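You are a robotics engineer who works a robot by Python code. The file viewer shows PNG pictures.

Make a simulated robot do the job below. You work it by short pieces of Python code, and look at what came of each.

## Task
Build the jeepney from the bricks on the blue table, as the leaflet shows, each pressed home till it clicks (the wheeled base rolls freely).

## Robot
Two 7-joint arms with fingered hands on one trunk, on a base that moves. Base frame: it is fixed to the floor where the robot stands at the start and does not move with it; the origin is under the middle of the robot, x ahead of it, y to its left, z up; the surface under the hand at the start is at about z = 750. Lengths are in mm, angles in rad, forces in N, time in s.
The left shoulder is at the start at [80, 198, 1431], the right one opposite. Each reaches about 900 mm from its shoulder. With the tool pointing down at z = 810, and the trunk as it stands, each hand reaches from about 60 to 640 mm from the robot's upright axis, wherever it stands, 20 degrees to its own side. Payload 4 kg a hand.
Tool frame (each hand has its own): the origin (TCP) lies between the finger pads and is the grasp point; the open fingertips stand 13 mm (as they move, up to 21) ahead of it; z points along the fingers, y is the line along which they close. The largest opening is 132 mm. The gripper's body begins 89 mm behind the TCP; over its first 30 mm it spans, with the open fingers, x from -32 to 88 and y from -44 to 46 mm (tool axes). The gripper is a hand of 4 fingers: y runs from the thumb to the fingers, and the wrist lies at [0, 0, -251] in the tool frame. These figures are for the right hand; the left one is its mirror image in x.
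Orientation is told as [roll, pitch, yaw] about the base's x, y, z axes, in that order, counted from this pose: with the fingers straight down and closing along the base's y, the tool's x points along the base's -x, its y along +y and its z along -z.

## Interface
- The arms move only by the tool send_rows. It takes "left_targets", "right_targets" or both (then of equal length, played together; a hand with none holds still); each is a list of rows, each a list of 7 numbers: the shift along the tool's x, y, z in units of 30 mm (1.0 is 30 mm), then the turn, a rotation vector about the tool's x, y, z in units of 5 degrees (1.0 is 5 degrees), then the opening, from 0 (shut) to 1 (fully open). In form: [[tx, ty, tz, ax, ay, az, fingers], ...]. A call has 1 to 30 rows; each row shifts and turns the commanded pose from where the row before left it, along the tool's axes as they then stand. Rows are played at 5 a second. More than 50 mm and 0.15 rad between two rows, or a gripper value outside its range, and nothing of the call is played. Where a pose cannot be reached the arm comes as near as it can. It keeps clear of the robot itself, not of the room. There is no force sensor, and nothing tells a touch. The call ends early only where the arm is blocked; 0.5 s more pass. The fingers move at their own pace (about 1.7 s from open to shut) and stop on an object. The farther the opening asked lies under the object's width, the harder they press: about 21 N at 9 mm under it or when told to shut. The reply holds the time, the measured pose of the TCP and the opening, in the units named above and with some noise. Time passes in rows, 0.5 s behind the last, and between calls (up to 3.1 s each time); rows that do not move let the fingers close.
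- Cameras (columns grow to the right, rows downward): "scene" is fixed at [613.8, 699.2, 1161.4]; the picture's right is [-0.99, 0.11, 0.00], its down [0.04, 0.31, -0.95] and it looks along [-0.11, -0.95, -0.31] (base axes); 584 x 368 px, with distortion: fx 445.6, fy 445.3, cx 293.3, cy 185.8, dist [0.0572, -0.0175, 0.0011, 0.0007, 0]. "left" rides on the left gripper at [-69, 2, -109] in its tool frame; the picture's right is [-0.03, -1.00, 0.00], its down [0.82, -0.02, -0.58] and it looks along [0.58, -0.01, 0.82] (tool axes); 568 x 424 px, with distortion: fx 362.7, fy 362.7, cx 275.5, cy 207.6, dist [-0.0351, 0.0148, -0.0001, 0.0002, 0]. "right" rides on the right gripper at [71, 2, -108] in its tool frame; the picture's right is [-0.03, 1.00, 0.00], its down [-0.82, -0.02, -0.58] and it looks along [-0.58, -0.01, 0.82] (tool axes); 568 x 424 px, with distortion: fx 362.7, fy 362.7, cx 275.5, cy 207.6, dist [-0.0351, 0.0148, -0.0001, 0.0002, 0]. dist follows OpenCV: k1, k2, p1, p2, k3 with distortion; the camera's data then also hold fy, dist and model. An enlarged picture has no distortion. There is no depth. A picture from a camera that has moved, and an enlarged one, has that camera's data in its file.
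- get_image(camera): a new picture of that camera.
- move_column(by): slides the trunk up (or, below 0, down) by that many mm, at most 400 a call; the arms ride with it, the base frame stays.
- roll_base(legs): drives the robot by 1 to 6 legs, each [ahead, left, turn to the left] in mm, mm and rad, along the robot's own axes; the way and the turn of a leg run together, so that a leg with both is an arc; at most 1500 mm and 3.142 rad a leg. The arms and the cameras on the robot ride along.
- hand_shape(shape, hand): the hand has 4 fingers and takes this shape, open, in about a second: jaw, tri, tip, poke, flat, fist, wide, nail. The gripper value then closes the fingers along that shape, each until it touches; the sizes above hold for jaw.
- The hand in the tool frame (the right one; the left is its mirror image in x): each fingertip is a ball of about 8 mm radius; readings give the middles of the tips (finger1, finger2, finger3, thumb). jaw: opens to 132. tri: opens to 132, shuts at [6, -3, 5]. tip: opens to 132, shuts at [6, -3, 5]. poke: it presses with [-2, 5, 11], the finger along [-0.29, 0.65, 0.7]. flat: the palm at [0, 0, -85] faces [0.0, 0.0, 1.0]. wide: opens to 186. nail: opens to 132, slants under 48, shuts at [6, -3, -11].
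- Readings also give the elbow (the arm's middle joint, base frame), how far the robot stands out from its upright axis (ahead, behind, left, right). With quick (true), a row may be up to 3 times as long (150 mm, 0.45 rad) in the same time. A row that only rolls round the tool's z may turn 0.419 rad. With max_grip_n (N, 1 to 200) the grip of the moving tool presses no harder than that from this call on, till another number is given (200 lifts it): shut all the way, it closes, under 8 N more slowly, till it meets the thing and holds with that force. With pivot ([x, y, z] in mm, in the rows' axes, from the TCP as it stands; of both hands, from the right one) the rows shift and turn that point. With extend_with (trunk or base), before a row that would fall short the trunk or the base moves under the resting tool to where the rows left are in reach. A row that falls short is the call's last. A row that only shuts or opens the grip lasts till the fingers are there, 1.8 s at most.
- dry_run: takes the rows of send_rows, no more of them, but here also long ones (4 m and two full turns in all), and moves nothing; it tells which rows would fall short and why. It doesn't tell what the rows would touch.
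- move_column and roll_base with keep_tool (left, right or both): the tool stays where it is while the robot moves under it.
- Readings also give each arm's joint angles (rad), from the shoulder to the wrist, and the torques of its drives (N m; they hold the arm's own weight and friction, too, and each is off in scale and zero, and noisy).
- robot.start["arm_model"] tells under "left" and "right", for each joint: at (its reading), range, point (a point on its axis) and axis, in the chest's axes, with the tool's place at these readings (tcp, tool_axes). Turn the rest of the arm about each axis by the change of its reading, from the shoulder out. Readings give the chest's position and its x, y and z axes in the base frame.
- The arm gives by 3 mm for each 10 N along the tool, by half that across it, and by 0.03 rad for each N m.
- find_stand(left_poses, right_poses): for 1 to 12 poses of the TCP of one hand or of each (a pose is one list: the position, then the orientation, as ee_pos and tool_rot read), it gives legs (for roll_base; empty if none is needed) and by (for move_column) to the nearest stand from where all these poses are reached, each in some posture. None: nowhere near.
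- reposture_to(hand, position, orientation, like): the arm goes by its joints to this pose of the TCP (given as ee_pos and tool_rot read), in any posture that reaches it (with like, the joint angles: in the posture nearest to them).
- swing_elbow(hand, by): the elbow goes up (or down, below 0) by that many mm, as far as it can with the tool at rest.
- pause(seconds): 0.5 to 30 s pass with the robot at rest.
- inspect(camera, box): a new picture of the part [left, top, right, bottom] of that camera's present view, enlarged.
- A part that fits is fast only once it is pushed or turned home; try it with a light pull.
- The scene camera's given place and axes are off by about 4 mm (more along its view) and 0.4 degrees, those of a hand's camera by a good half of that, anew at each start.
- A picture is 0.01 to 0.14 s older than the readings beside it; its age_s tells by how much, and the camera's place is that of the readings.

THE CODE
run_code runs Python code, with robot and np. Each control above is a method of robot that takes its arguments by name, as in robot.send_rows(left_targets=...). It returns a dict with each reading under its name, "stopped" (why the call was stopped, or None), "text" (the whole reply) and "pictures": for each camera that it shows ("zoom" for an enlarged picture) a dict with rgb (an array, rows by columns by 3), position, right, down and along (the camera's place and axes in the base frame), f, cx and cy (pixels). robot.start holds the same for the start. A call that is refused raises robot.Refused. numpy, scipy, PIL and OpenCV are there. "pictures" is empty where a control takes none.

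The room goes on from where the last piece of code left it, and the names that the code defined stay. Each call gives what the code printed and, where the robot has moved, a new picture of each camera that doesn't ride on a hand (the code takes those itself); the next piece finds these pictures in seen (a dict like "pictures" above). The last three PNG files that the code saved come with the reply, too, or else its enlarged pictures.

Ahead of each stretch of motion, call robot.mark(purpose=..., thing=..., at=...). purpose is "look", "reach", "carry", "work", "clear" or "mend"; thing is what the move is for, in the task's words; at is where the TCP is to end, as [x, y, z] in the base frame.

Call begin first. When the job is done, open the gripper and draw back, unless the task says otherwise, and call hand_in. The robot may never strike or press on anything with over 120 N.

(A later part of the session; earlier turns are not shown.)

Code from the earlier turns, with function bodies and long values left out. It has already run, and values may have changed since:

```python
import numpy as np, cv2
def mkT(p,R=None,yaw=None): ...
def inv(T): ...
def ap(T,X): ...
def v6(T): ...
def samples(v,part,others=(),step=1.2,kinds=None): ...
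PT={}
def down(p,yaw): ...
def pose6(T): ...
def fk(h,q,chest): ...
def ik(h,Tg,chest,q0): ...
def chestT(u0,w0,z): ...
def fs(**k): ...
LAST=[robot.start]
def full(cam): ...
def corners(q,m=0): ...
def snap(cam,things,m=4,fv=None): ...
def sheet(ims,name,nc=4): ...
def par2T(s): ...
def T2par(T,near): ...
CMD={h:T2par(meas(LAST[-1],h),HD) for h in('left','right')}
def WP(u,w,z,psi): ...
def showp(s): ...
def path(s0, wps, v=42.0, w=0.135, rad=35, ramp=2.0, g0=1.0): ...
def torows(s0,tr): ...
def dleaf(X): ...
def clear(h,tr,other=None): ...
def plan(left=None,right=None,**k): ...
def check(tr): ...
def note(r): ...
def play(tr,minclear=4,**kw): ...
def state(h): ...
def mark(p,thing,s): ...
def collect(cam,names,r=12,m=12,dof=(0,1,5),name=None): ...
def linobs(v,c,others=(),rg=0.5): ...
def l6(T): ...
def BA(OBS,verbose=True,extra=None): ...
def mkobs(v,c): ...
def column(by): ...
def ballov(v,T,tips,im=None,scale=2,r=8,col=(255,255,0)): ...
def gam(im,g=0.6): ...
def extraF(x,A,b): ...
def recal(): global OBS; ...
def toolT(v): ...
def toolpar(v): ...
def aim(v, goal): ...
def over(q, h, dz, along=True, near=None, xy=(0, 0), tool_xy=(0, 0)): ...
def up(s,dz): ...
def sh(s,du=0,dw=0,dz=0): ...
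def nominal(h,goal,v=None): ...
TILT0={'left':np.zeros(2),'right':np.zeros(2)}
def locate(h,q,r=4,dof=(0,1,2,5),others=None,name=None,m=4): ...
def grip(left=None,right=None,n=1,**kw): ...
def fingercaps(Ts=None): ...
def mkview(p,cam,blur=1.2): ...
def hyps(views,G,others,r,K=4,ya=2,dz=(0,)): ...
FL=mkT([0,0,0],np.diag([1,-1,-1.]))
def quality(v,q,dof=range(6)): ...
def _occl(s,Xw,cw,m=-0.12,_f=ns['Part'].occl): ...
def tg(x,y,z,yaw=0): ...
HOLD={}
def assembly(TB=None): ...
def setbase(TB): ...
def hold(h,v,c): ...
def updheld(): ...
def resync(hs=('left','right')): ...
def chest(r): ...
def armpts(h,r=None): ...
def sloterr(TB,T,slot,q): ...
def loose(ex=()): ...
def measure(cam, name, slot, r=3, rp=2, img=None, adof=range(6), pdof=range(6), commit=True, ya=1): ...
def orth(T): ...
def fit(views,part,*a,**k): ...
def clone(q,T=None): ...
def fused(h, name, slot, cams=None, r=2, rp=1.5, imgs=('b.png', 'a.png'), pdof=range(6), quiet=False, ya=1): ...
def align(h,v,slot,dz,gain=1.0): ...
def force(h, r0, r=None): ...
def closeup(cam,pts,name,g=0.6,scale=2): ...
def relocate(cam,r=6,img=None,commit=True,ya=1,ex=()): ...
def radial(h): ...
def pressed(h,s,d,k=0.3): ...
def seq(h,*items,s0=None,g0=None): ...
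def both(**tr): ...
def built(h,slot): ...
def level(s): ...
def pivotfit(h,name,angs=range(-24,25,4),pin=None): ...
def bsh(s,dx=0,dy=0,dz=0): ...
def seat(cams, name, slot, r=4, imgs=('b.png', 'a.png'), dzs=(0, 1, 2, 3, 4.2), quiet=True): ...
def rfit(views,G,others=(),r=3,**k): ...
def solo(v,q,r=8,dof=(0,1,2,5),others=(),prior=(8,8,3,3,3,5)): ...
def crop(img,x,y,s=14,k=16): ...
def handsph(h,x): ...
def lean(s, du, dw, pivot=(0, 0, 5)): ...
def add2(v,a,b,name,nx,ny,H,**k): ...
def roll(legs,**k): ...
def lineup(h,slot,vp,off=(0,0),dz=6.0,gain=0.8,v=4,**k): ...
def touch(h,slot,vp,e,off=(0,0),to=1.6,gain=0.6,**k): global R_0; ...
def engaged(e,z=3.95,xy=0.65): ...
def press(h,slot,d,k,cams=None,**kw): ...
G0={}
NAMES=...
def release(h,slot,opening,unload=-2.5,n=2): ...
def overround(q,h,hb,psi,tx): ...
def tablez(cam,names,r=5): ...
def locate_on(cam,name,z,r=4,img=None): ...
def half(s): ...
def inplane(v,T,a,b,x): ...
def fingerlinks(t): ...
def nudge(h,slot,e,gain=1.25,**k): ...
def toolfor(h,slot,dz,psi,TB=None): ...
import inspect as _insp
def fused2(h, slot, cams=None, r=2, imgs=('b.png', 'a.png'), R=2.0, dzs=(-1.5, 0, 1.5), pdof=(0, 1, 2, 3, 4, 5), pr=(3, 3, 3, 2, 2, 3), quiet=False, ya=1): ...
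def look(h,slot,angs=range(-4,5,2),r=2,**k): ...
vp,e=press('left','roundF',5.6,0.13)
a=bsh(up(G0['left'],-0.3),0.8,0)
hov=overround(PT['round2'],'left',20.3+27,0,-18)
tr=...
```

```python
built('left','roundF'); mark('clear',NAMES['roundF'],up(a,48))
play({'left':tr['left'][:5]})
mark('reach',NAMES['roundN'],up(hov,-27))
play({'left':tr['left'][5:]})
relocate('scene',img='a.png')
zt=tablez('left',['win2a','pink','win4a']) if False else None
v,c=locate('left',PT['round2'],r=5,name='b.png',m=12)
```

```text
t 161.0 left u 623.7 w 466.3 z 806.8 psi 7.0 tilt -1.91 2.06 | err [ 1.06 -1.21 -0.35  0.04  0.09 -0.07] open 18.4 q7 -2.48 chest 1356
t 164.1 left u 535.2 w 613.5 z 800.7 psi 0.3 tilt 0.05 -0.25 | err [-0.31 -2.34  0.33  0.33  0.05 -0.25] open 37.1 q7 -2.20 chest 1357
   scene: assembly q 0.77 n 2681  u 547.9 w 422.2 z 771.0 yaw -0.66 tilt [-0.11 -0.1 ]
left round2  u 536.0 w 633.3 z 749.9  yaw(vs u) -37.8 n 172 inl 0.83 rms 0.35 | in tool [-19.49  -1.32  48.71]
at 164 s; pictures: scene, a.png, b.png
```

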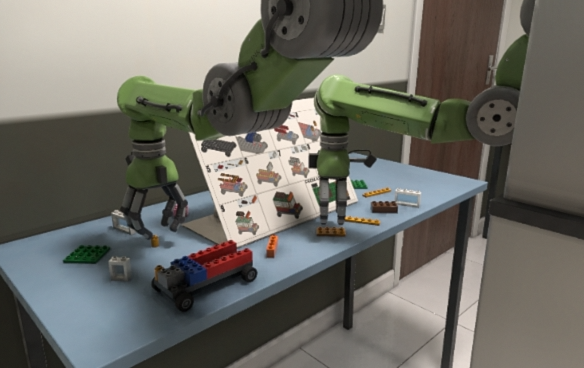

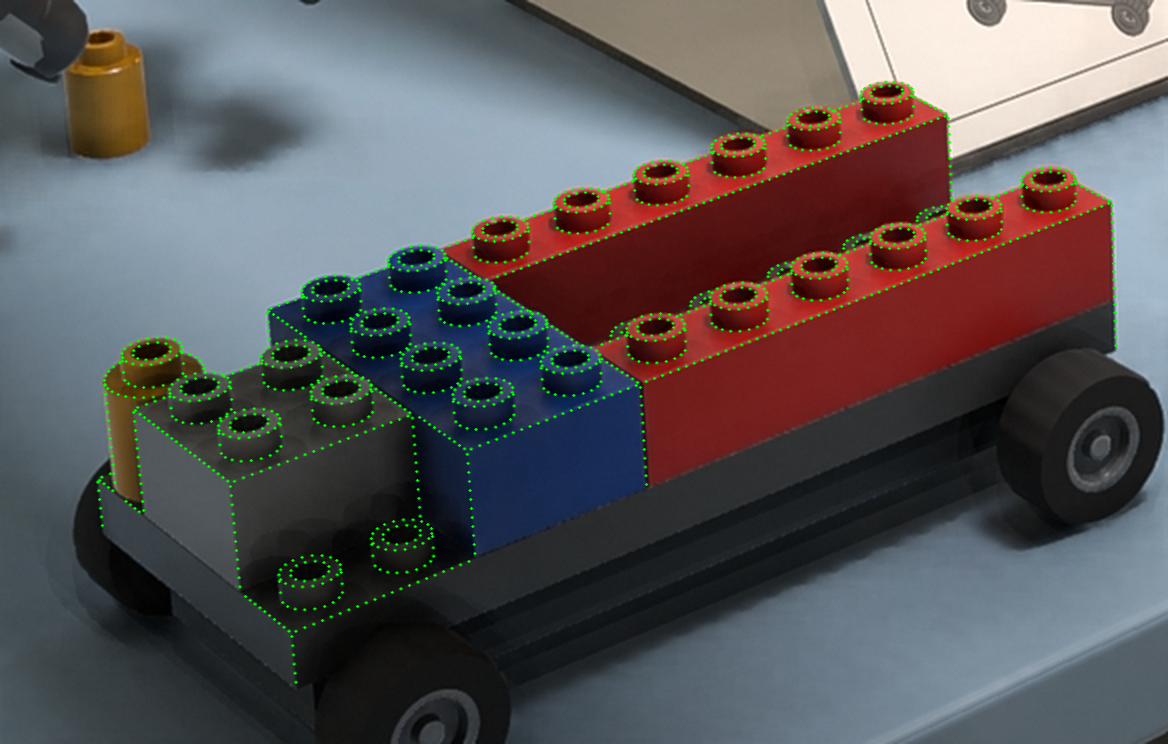

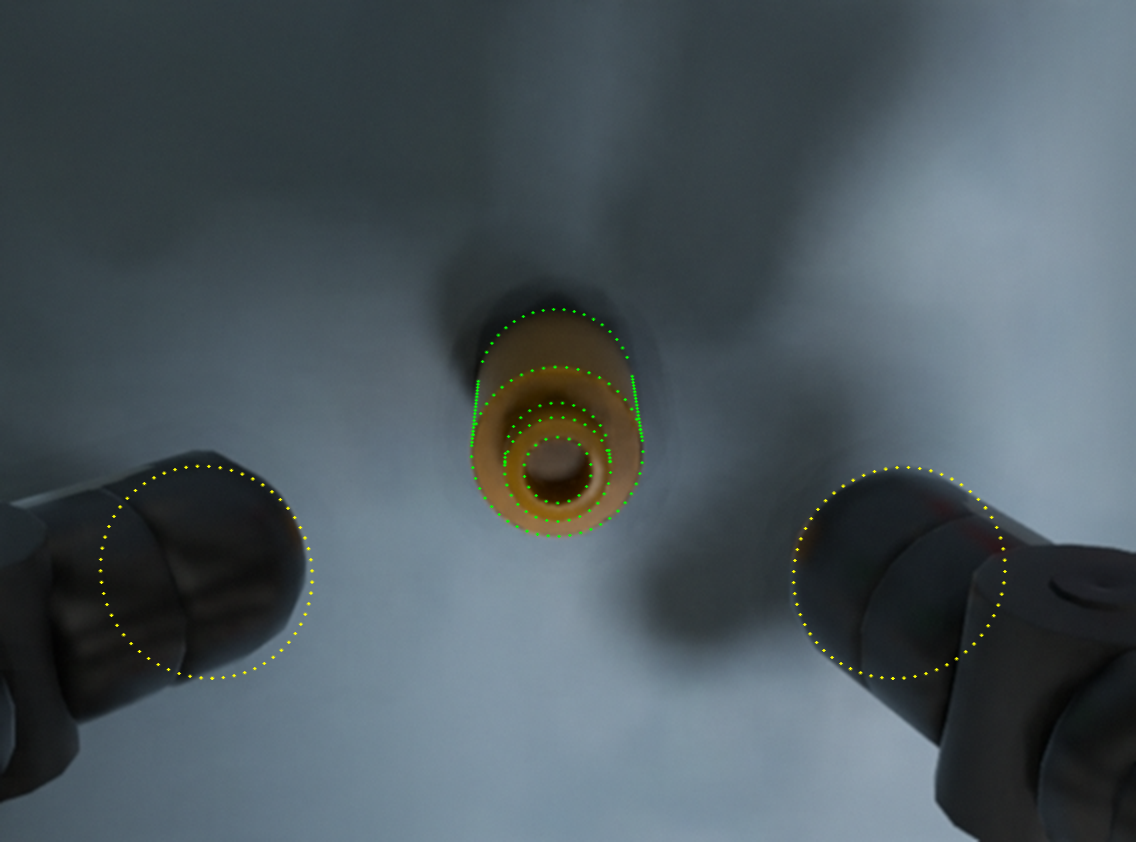

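```python
print(LAST[-1]['left_fingertips'],TILT0)
v,c=locate_on('left','round2',749.0,r=3)
goal=overround(c,'left',20.6,0,-18); s=nominal('left',goal,v); print(showp(s))
play(plan(left=[(s,dict(v=9,g=30/132))]))
v,c=locate('left',PT['round2'],r=3,name='b.png',m=12); print(LAST[-1]['left_fingertips'])
```

```text
[[-18.1, 26.1, 4.9], [17.5, 27.1, 4.9], [18.0, -26.9, 5.1], [-19.0, -27.4, 5.3]] {'left': array([0., 0.]), 'right': array([0., 0.])}
left round2  u 536.0 w 632.9 z 749.0  yaw(vs u) -37.8 n 172 inl 0.83 rms 0.53 | in tool [-19.09  -1.35  49.65]
u 534.5 w 617.0 z 776.3 psi -0.4 tilt 0.00 0.00
t 165.6 left u 535.1 w 615.1 z 775.6 psi -0.2 tilt 0.06 -0.17 | err [ 0.58 -1.93 -0.74  0.25  0.06 -0.17] open 30.6 q7 -2.15 chest 1357
left round2  u 535.0 w 632.5 z 747.5  yaw(vs u) -37.8 n 172 inl 0.7 rms 0.48 | in tool [-16.66  -0.21  27.15]
[[-18.6, 22.1, 5.0], [18.3, 21.8, 5.5], [17.4, -21.8, 4.4], [-19.5, -22.3, 5.1]]
at 166 s; pictures: scene, b.png
```

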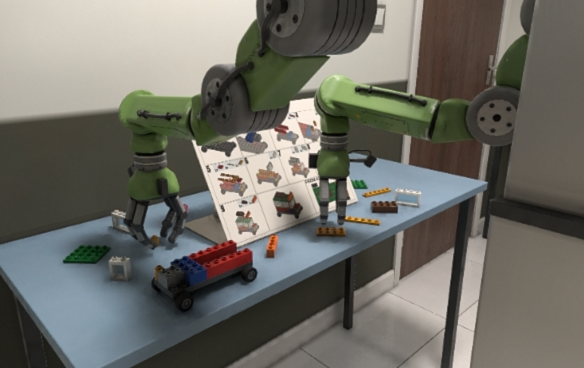

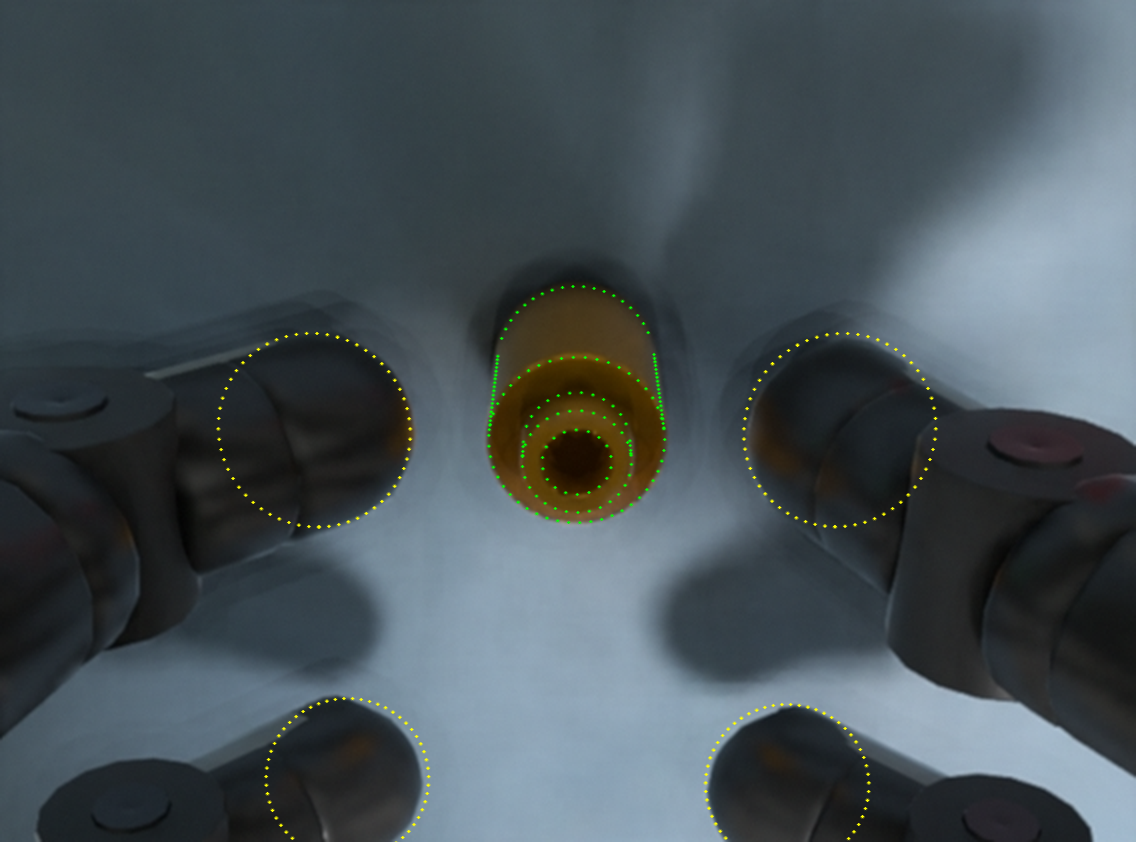

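```python
s=sh(CMD['left'],-0.1,-1.0,-0.5)
tr=both(left=seq('left',('move',[(s,dict(v=2,g=24/132))]),('grip',6,3),('wait',2)))
r=play(tr,max_grip_n=6); print(r['left_fingertips'])
v,c=locate('left',PT['round2'],r=3,name='b.png',m=12)
```

```text
t 167.9 left u 533.6 w 615.2 z 776.5 psi -0.2 tilt -0.03 -0.24 | err [-0.8  -0.8   0.66  0.25 -0.03 -0.24] open 10.3 q7 -2.15 chest 1357
[[-18.0, 13.7, 5.1], [17.7, 6.5, 1.9], [18.1, -6.7, 2.1], [-19.0, -13.4, 4.9]]
left round2  u 535.9 w 631.4 z 746.5  yaw(vs u) -37.8 n 172 inl 0.57 rms 0.58 | in tool [-17.12   0.25  28.54]
at 168 s; pictures: scene, b.png
```

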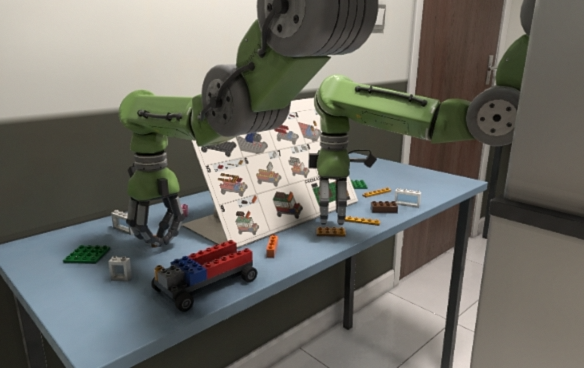

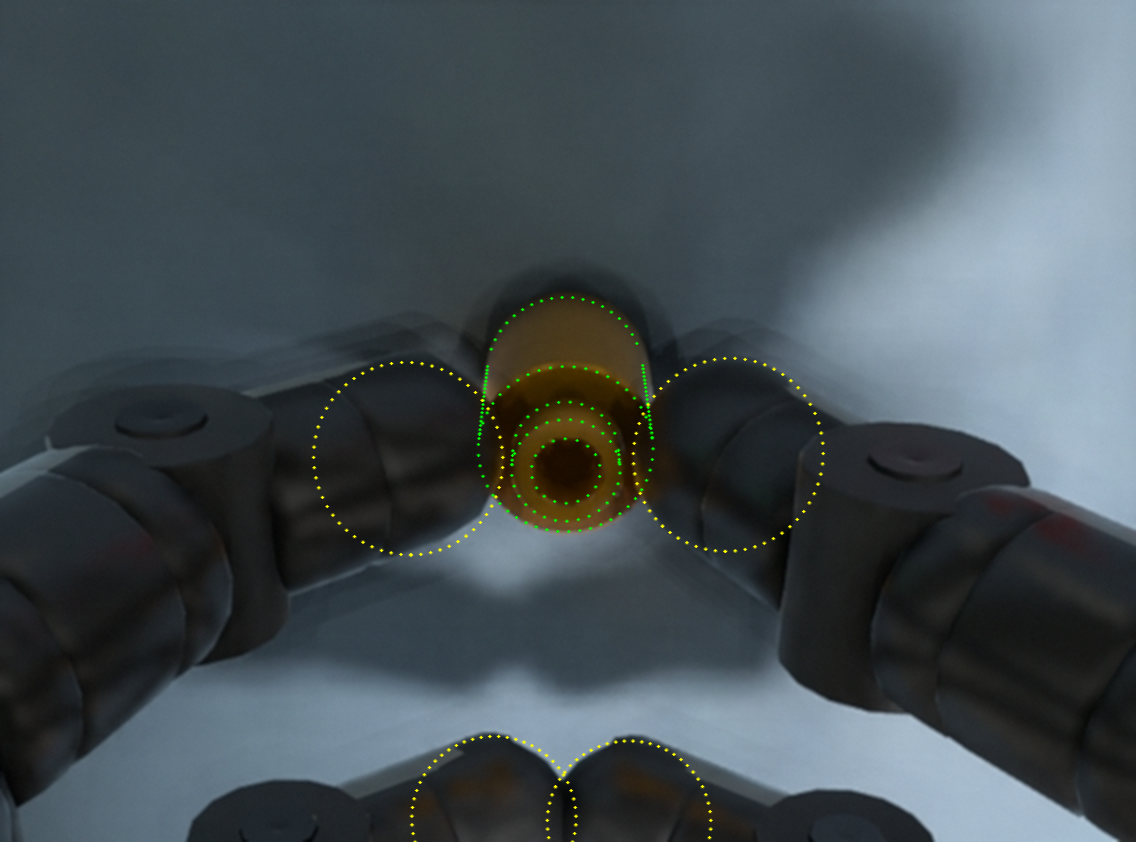

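```python
HOLD['left']=('round2',mkT([-18.3,0.2,25.5])@FL)
hov=bsh(toolfor('left','roundN',14,-7),4,4); print(showp(hov))
mark('carry',NAMES['roundN'],toolfor('left','roundN',0,-7))
r=play(plan(left=[(up(CMD['left'],22),dict(v=7))])); print(r['left_fingertips'])
updheld(); v,c=locate('left',PT['round2'],r=2,name='b.png',m=12,dof=(0,1,2,3,4))
print(v6(inv(toolT(v))@c.T@FL))
closeup('scene',[c.T[:3,3]+[30,30,30],c.T[:3,3]-[30,30,30]],'a.png',g=0.8)
```

```text
u 626.2 w 376.8 z 820.1 psi -7.0 tilt -0.03 -0.15
t 169.5 left u 536.3 w 614.3 z 797.7 psi -0.2 tilt -0.03 -0.24 | err [ 1.87 -1.67 -0.14  0.25 -0.03 -0.24] open 10.2 q7 -2.20 chest 1357
[[-18.0, 13.7, 5.1], [17.7, 6.5, 1.9], [18.1, -6.7, 2.1], [-19.0, -13.4, 4.9]]
left round2  u 536.5 w 633.1 z 769.5  yaw(vs u) 89.9 n 174 inl 0.65 rms 0.61 | in tool [-18.15   0.01  26.94]
[-18.15   0.01  26.94   0.7   -0.72  -0.  ]
at 169 s; pictures: scene, b.png, a.png
```

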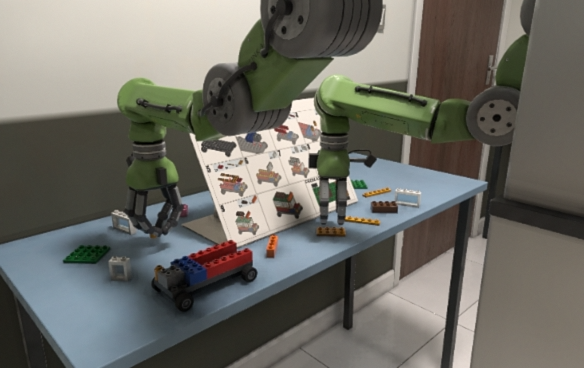

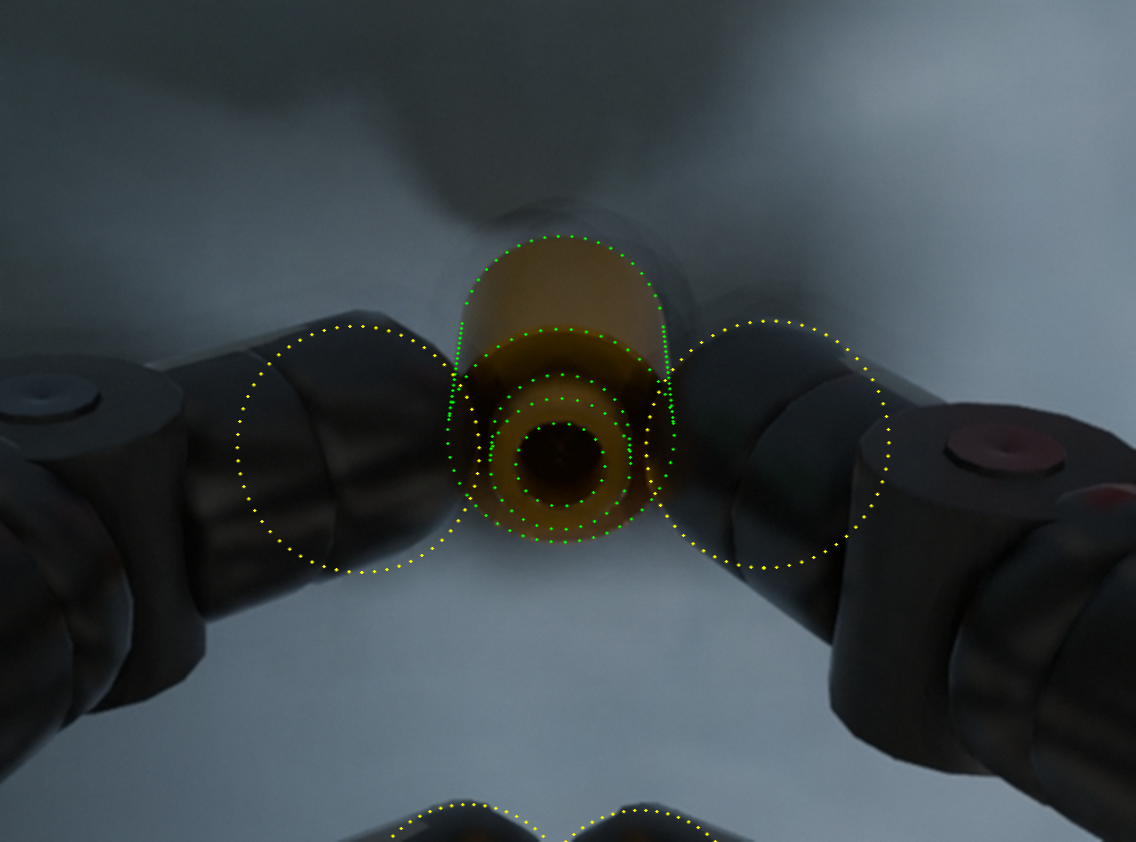

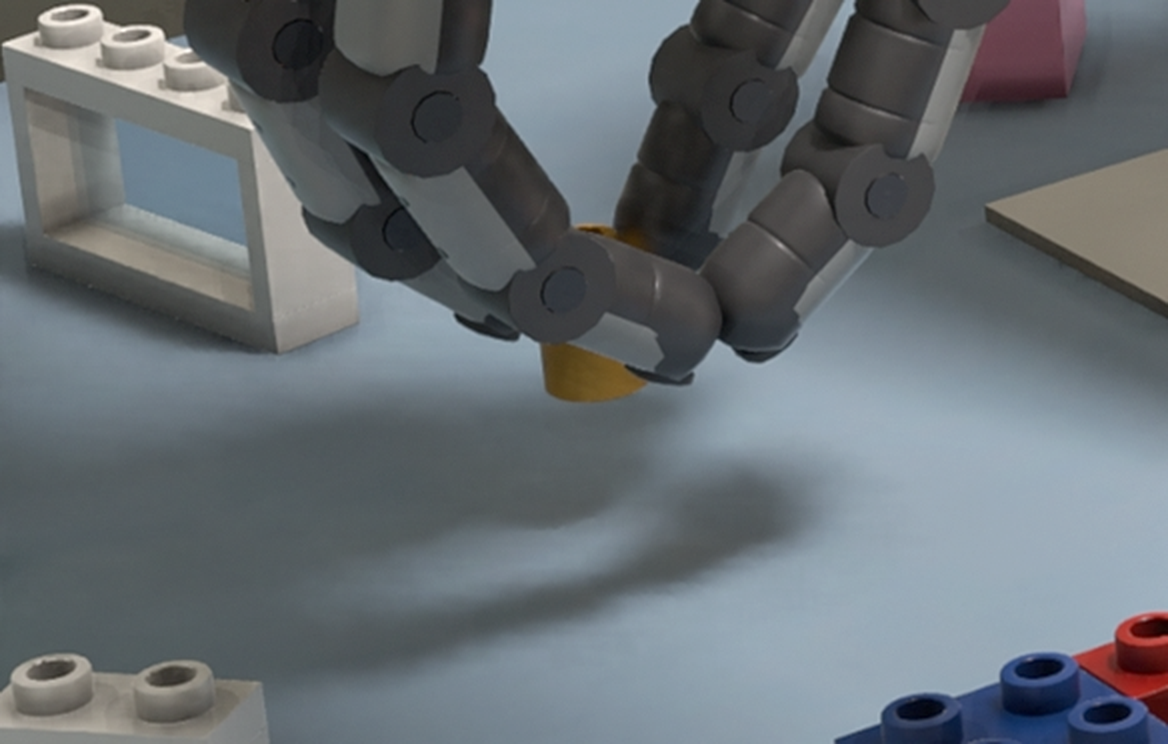

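```python
HOLD['left']=('round2',mkT([-18.4,0.0,26.2])@FL)
hov=bsh(toolfor('left','roundN',14,-7),4,4); hov=level(hov); print(showp(hov))
tr=plan(left=[(sh(CMD['left'],5,-25,52),dict(v=20,r=30)),(up(hov,32),dict(v=32,r=20)),(hov,dict(v=10))]); check(tr)
r=play(tr); print(r['left_fingertips'])
vp,e=look('left','roundN',r=5)
```

```text
u 626.4 w 376.7 z 820.8 psi -7.0 tilt 0.00 0.00
left 15 rows; clearance leaflet/other hand (np.float64(44.4), np.float64(251.2))
every row is in reach
left fingertips at the last pose, as now bent (base frame): [[747.0, 71.0, 815.0], [723.0, 98.0, 818.0], [711.0, 91.0, 818.0], [725.0, 56.0, 815.0]]
t 172.7 left u 627.0 w 374.6 z 820.5 psi -7.2 tilt -0.12 -0.14 | err [ 0.63 -2.11 -0.33 -0.17 -0.12 -0.14] open 10.2 q7 -2.81 chest 1357
[[-18.0, 13.7, 5.1], [17.7, 6.5, 1.9], [18.1, -6.7, 2.1], [-19.0, -13.4, 4.9]]
   left: assembly q 0.68 n 1665  u 546.6 w 425.0 z 772.3 yaw -0.62 tilt [-0.35 -0.01]
   scene: assembly q 0.72 n 1998  u 547.9 w 422.2 z 770.9 yaw -0.57 tilt [-0.28 -0.05]
round2 vs roundN: dxyz [ 6.08  6.39 12.99] rot [ 0.41  0.05 -6.42] q 0.67 | others [(0.67, [6.1, 6.4, 13.0]), (0.67, [6.1, 6.4, 13.0])]
      in tool [-18.74   0.05  25.52   0.22   0.2   -0.  ]
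at 173 s; pictures: scene, b.png, a.png
```

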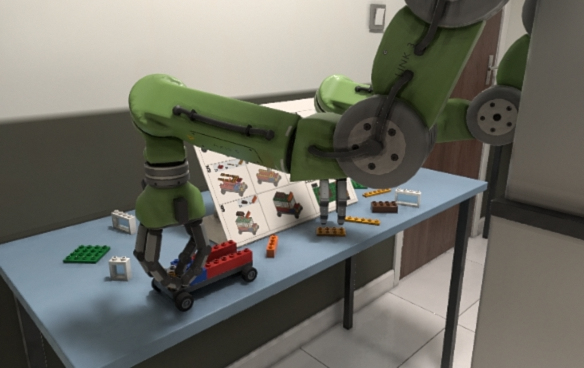

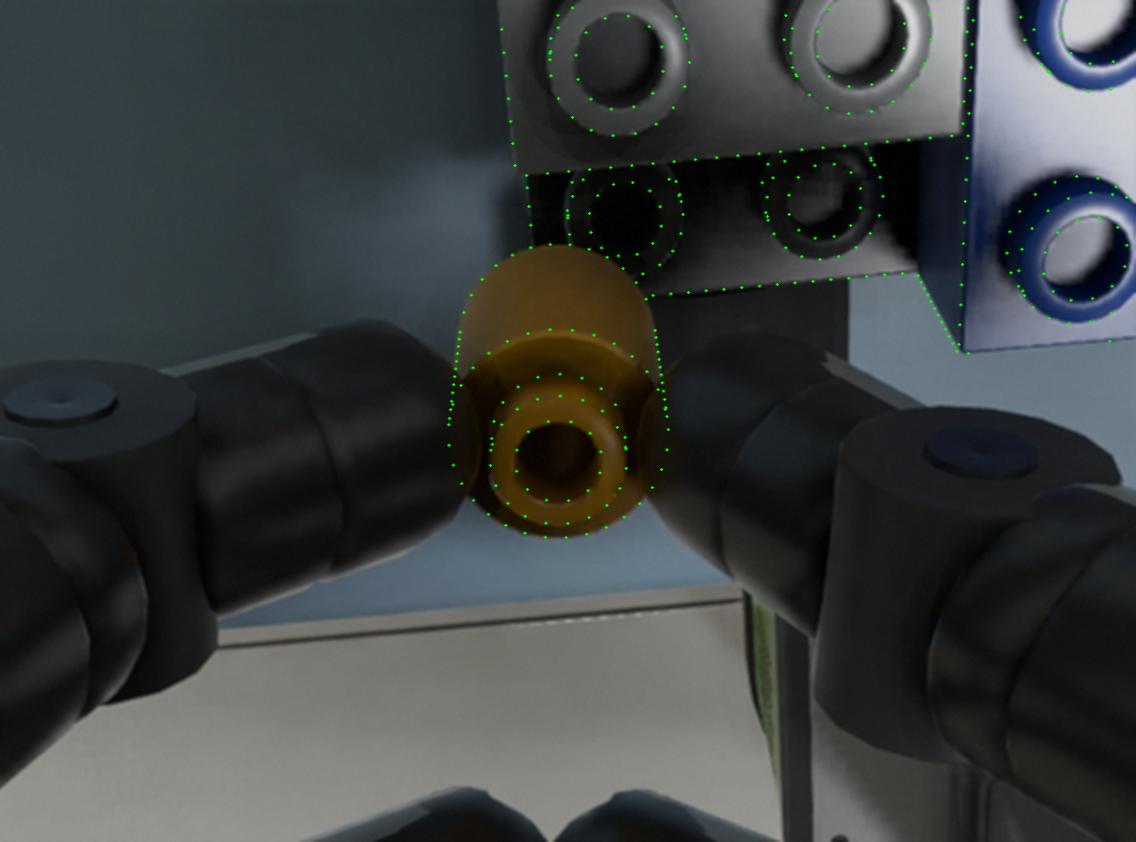

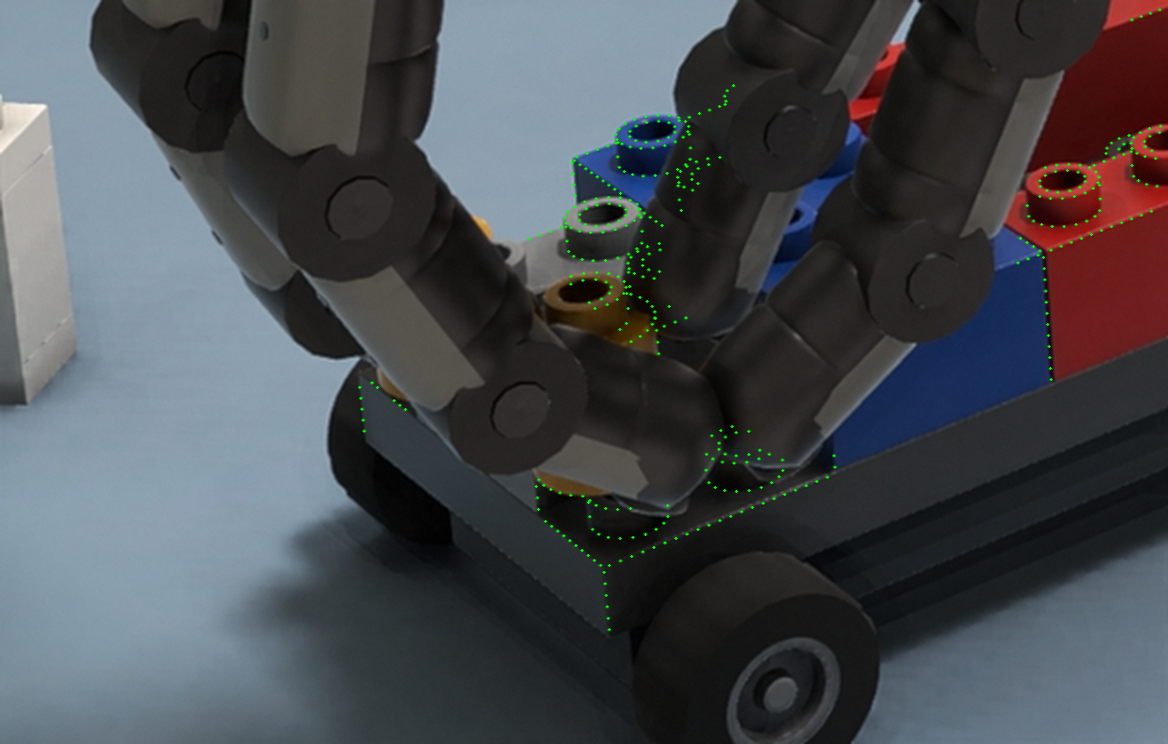

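```python
vp,e=lineup('left','roundN',vp,off=(0,0.8),dz=6.5,gain=0.6,v=4)
q=PT['round2']; vs_=snap('scene',[q],m=8); vs_.caps=[]
```

```text
t 174.2 left u 620.9 w 380.3 z 815.4 psi -7.2 tilt -0.12 -0.14 | err [ 0.66 -1.72  1.16 -0.21  0.07  0.02] open 10.2 q7 -2.77 chest 1357
   left: assembly q 0.70 n 1744  u 547.2 w 425.2 z 772.0 yaw -0.72 tilt [-0.35 -0.12]
   scene: assembly q 0.71 n 1989  u 547.8 w 422.4 z 770.9 yaw -0.61 tilt [-0.28 -0.07]
round2 vs roundN: dxyz [0.44 0.9  6.15] rot [-0.63 -0.1  -6.34] q 0.61 | others [(0.61, [0.4, 1.0, 6.1]), (0.61, [0.4, 0.9, 6.2])]
      in tool [-19.3    0.18  25.08  -0.14  -0.84  -0.  ]
at 174 s; pictures: scene, b.png, a.png
```

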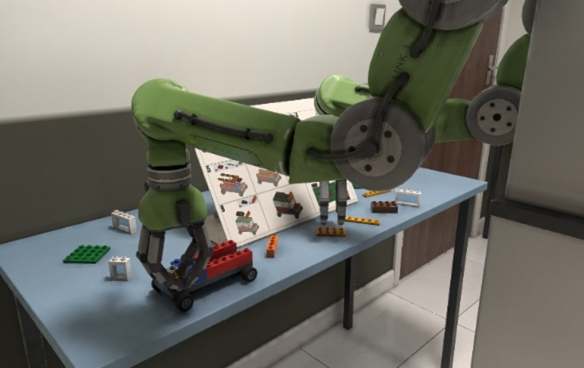

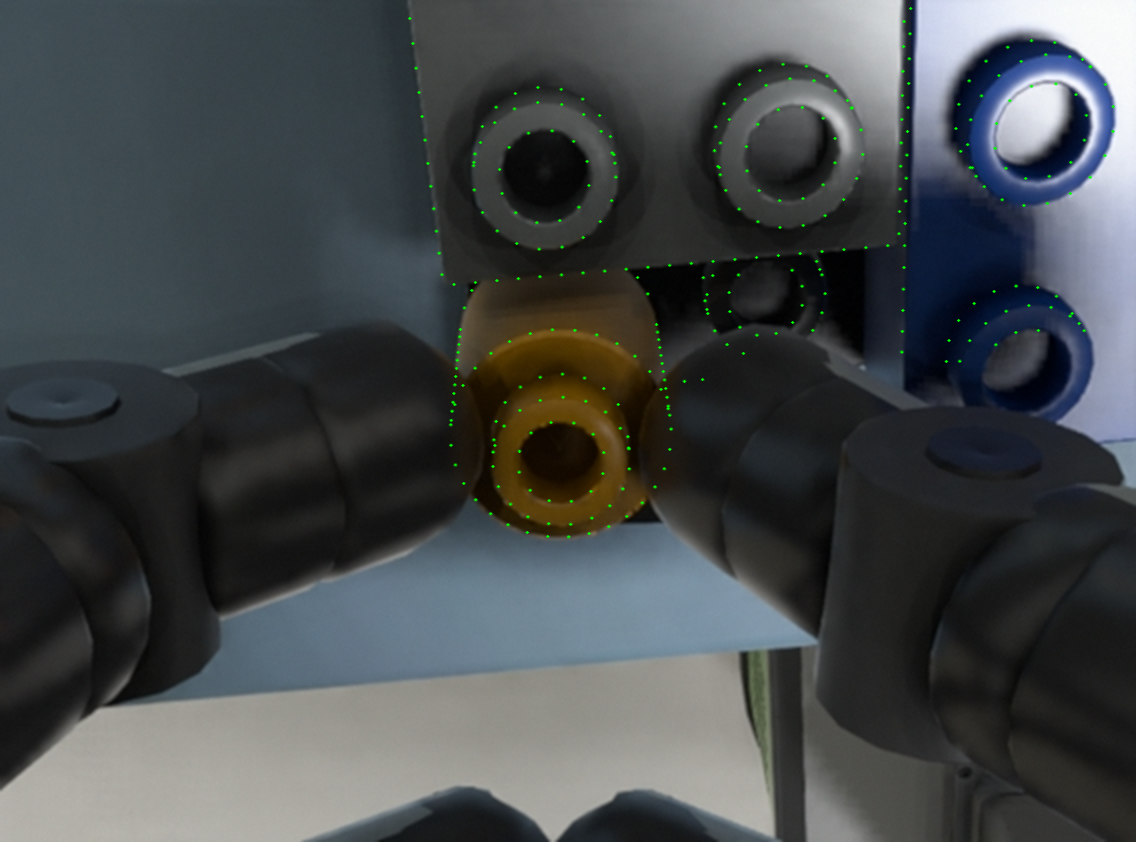

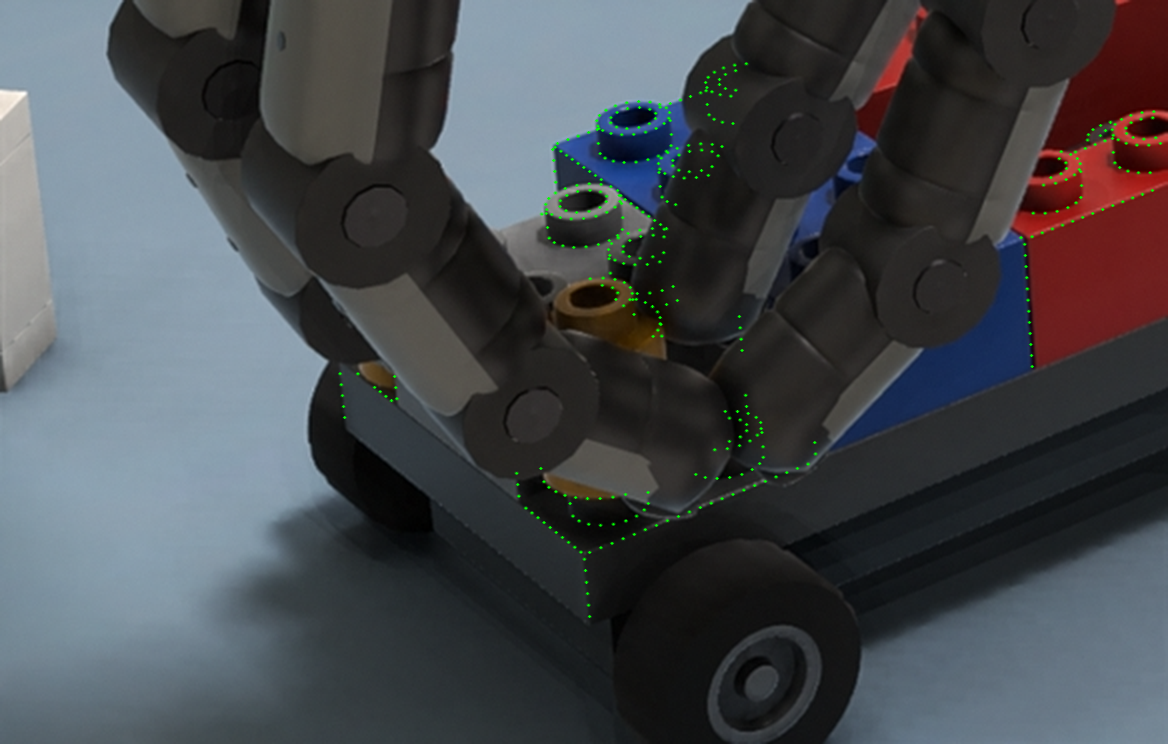

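```python
print(fit.__globals__ is globals())
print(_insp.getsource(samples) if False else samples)
COL={'round':'y','yp24':'y','y16':'y','rp':'r','green':'g','orange':'o','brown':'br','win':'w'}
def colmask(v,kind,px):
    hsv=cv2.cvtColor(cv2.GaussianBlur(v.rgb,(0,0),1.0),cv2.COLOR_RGB2HSV_FULL).astype(float); H_=hsv[...,0]*360/256; S_=hsv[...,1]/255; V_=hsv[...,2]
    m={'y':(H_>22)&(H_<58)&(S_>0.45)&(V_>25),'r':((H_<14)|(H_>340))&(S_>0.5)&(V_>25),'g':(H_>95)&(H_<170)&(S_>0.4)&(V_>15),'o':(H_>8)&(H_<32)&(S_>0.5)&(V_>40)}.get(kind)
    if m is None: return None
    m=cv2.morphologyEx(m.astype(np.uint8),cv2.MORPH_OPEN,np.ones((3,3),np.uint8))
    return cv2.dilate(m,cv2.getStructuringElement(cv2.MORPH_ELLIPSE,(2*px+1,2*px+1)))>0
if 'samples0' not in globals(): samples0=samples
def samples(v,part,others=(),step=1.2,kinds=None):
    m=getattr(v,'cm',{}).get(part.name)
    if m is None: return samples0(v,part,others,step,kinds)
    caps=v.caps; v.caps=v.caps2 if hasattr(v,'caps2') else []
    try: X,D,K=samples0(v,part,others,step,kinds)
    finally: v.caps=caps
    if len(X)==0: return X,D,K
    uv=np.round(v.proj(ap(part.T,X))).astype(int); ok=m[np.clip(uv[:,1],0,v.h-1),np.clip(uv[:,0],0,v.w-1)]
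    return X[ok],D[ok],K[ok]
def addmask(v,name):
    kind=[c for k_,c in COL.items() if name.startswith(k_)]
    if not kind: return
    k=v.f/np.linalg.norm(PT[name].T[:3,3]-v.T[:3,3]); m=colmask(v,kind[0],max(2,int(round(0.9*k))))
    if m is not None: v.cm={name:m}; v.caps2=[(p,q,r*0.6) for p,q,r in v.caps]
src_=_insp.getsource(fused2).replace("V+=[vp]; VP.append(vp)","V+=[vp]; VP.append(vp)\n        if cam=='scene': addmask(vp,name)")
def define(src,nm):
    import linecache; fn='<%s_%d>'%(nm,len(linecache.cache)); linecache.cache[fn]=(len(src),None,src.splitlines(True),fn); exec(compile(src,fn,'exec'),globals())
define(src_,'fused2')
vp,e=look('left','roundN')
```

```text
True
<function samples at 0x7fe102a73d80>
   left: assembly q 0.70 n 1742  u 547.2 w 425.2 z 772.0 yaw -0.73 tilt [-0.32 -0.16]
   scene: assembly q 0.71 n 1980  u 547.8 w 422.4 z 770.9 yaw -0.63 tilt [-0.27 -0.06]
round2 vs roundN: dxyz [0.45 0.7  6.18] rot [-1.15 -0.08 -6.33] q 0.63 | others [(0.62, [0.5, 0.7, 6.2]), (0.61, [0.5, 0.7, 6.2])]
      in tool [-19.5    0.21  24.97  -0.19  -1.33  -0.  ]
at 174 s; pictures: b.png, a.png
```

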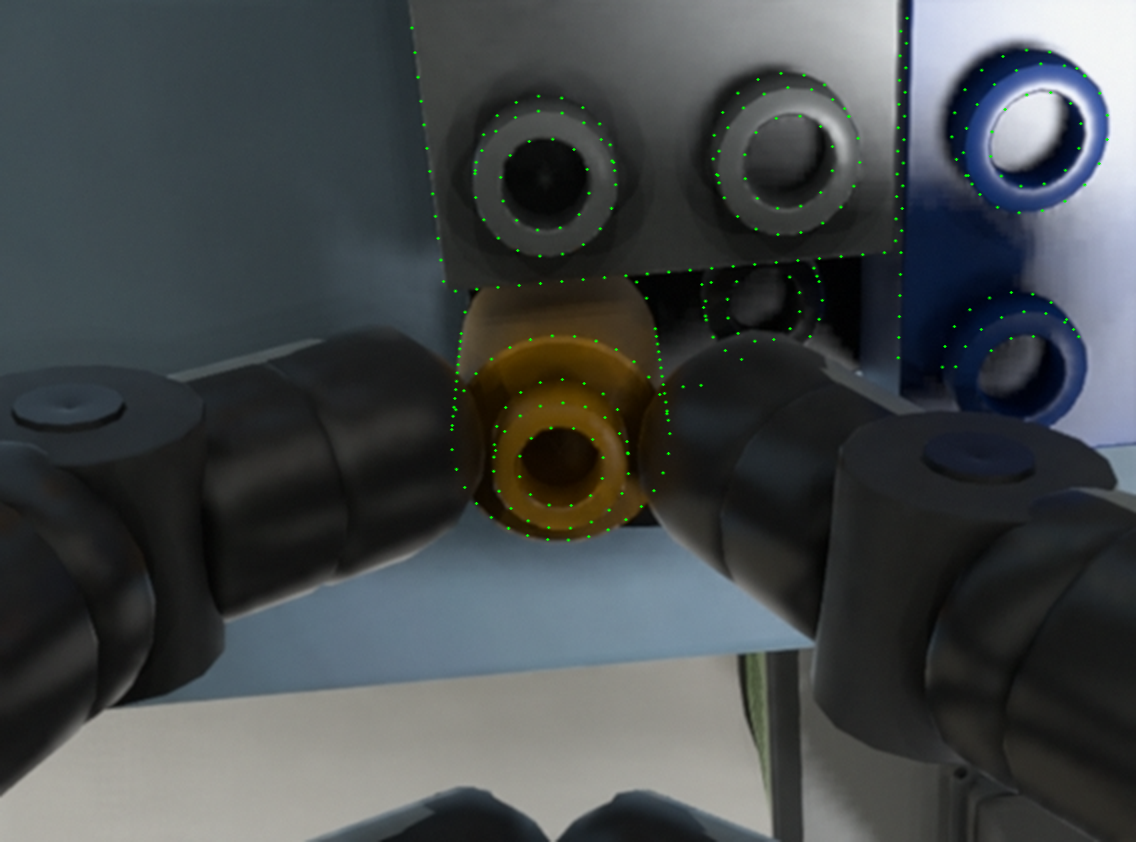

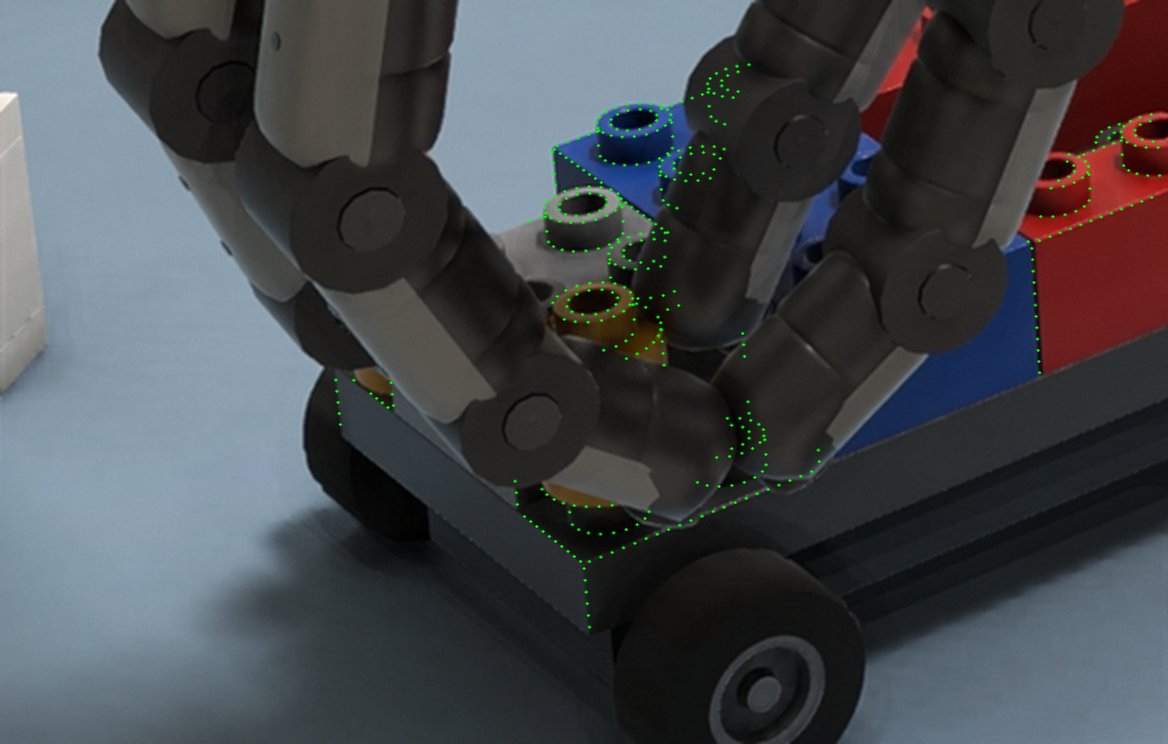

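```python
vp,e=touch('left','roundN',vp,e,off=(0,0.1),to=1.7,gain=0.5)
print(LAST[-1]['left_fingertips'])
if engaged(e): vp,e=press('left','roundN',5.8,0.13)
```

```text
t 175.4 left u 621.3 w 381.6 z 812.1 psi -7.1 tilt 0.31 0.04 | err [ 1.61 -1.59  1.95 -0.2   0.04 -0.15] open 10.3 q7 -2.76 chest 1357
   F [ 0.02  2.36 -1.44]
   left: assembly q 0.69 n 1724  u 546.3 w 423.7 z 772.2 yaw -0.60 tilt [-0.25 -0.03]
   scene: assembly q 0.73 n 1968  u 548.0 w 422.3 z 770.9 yaw -0.61 tilt [-0.28 -0.03]
round2 vs roundN: dxyz [-0.06 -0.84  3.23] rot [-1.42 -0.13 -6.09] q 0.66 | others [(0.65, [-0.1, -0.8, 3.3]), (0.65, [-0.1, -0.8, 3.3])]
      in tool [-19.62   0.21  25.06  -0.18  -2.01   0.  ]
[[-17.7, 13.0, 5.2], [17.7, 6.5, 1.9], [18.1, -6.7, 2.1], [-19.0, -13.4, 4.9]]
at 175 s; pictures: scene, b.png, a.png
```

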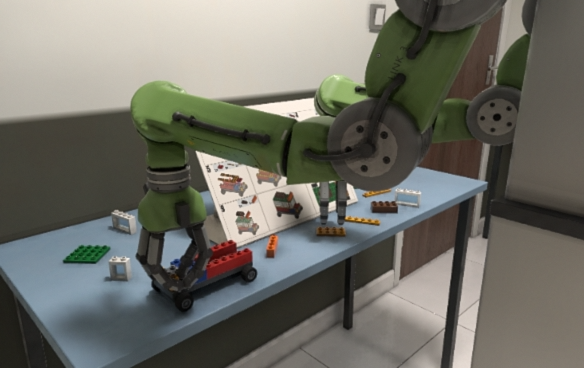

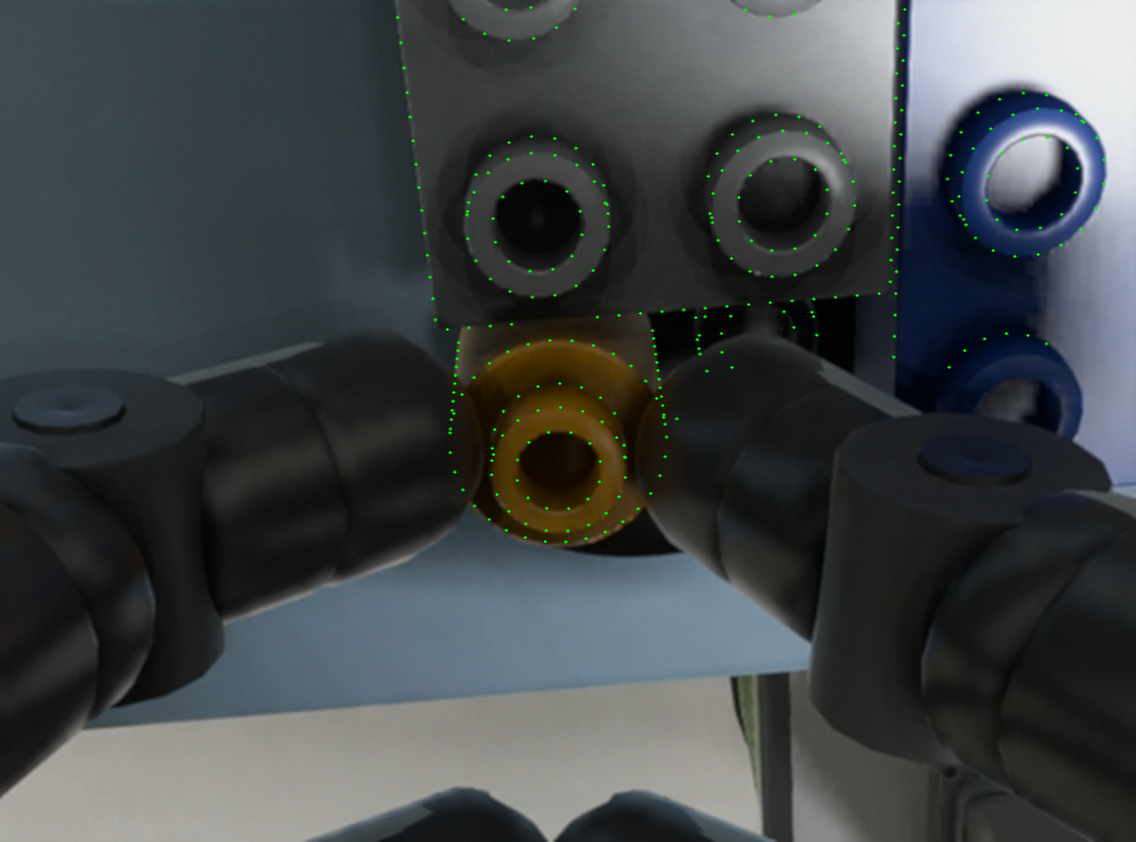

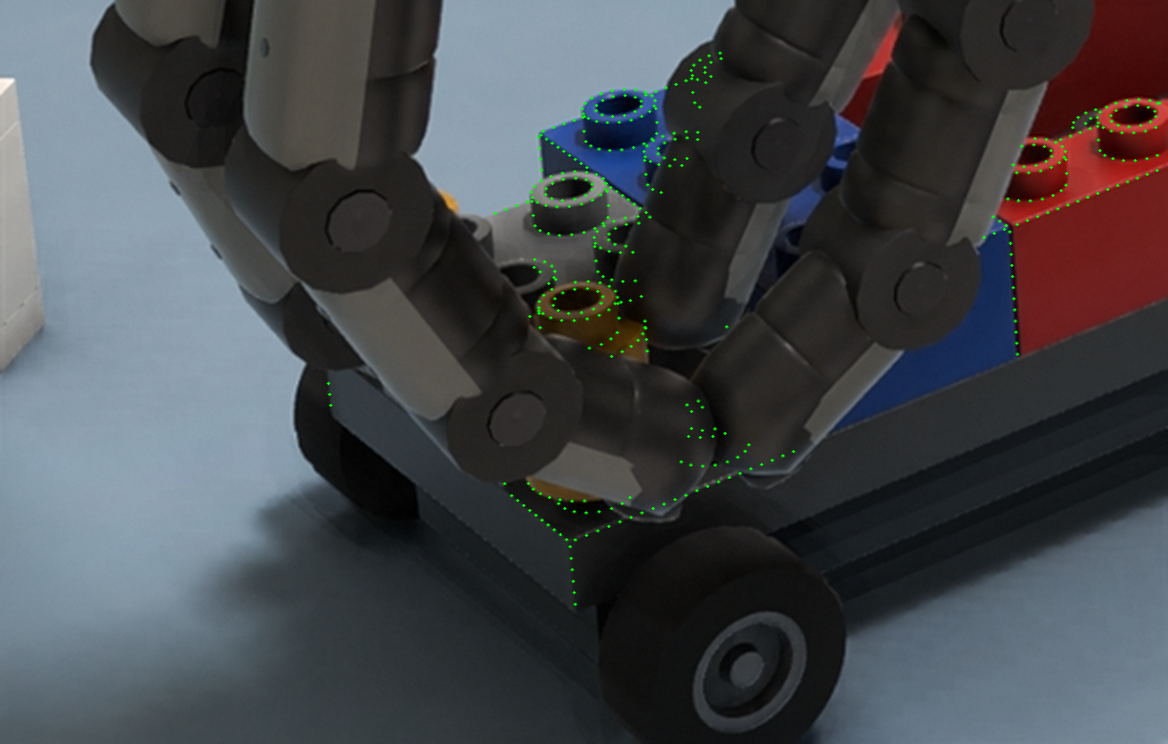

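```python
G0['left']=bsh(G0['left'],0,0.15)
vp,e=press('left','roundN',6.2,0.13)
```

```text
t 176.3 left u 620.2 w 380.7 z 808.3 psi -6.9 tilt 0.19 -0.09 | err [ 0.76 -1.53  2.65 -0.03 -0.08 -0.28] open 10.4 q7 -2.75 chest 1357
   F [-0.44  2.84  1.65] [[-17.7, 13.0, 5.2], [17.7, 6.5, 1.9], [18.1, -6.7, 2.1], [-19.0, -13.4, 4.9]]
   left: assembly q 0.70 n 1671  u 545.9 w 424.4 z 772.9 yaw -0.65 tilt [-0.25 -0.02]
   scene: assembly q 0.71 n 1903  u 547.2 w 422.8 z 770.6 yaw -0.72 tilt [-0.28  0.  ]
round2 in roundN: dxyz [-0.18 -0.19  0.27] rot [-1.61  0.14 -0.01] q 0.60 corner gaps [0.07 0.03 0.5  0.47]
      in tool [-19.61   0.05  24.58   0.11  -2.    -6.07]
at 176 s; pictures: scene, b.png, a.png
```

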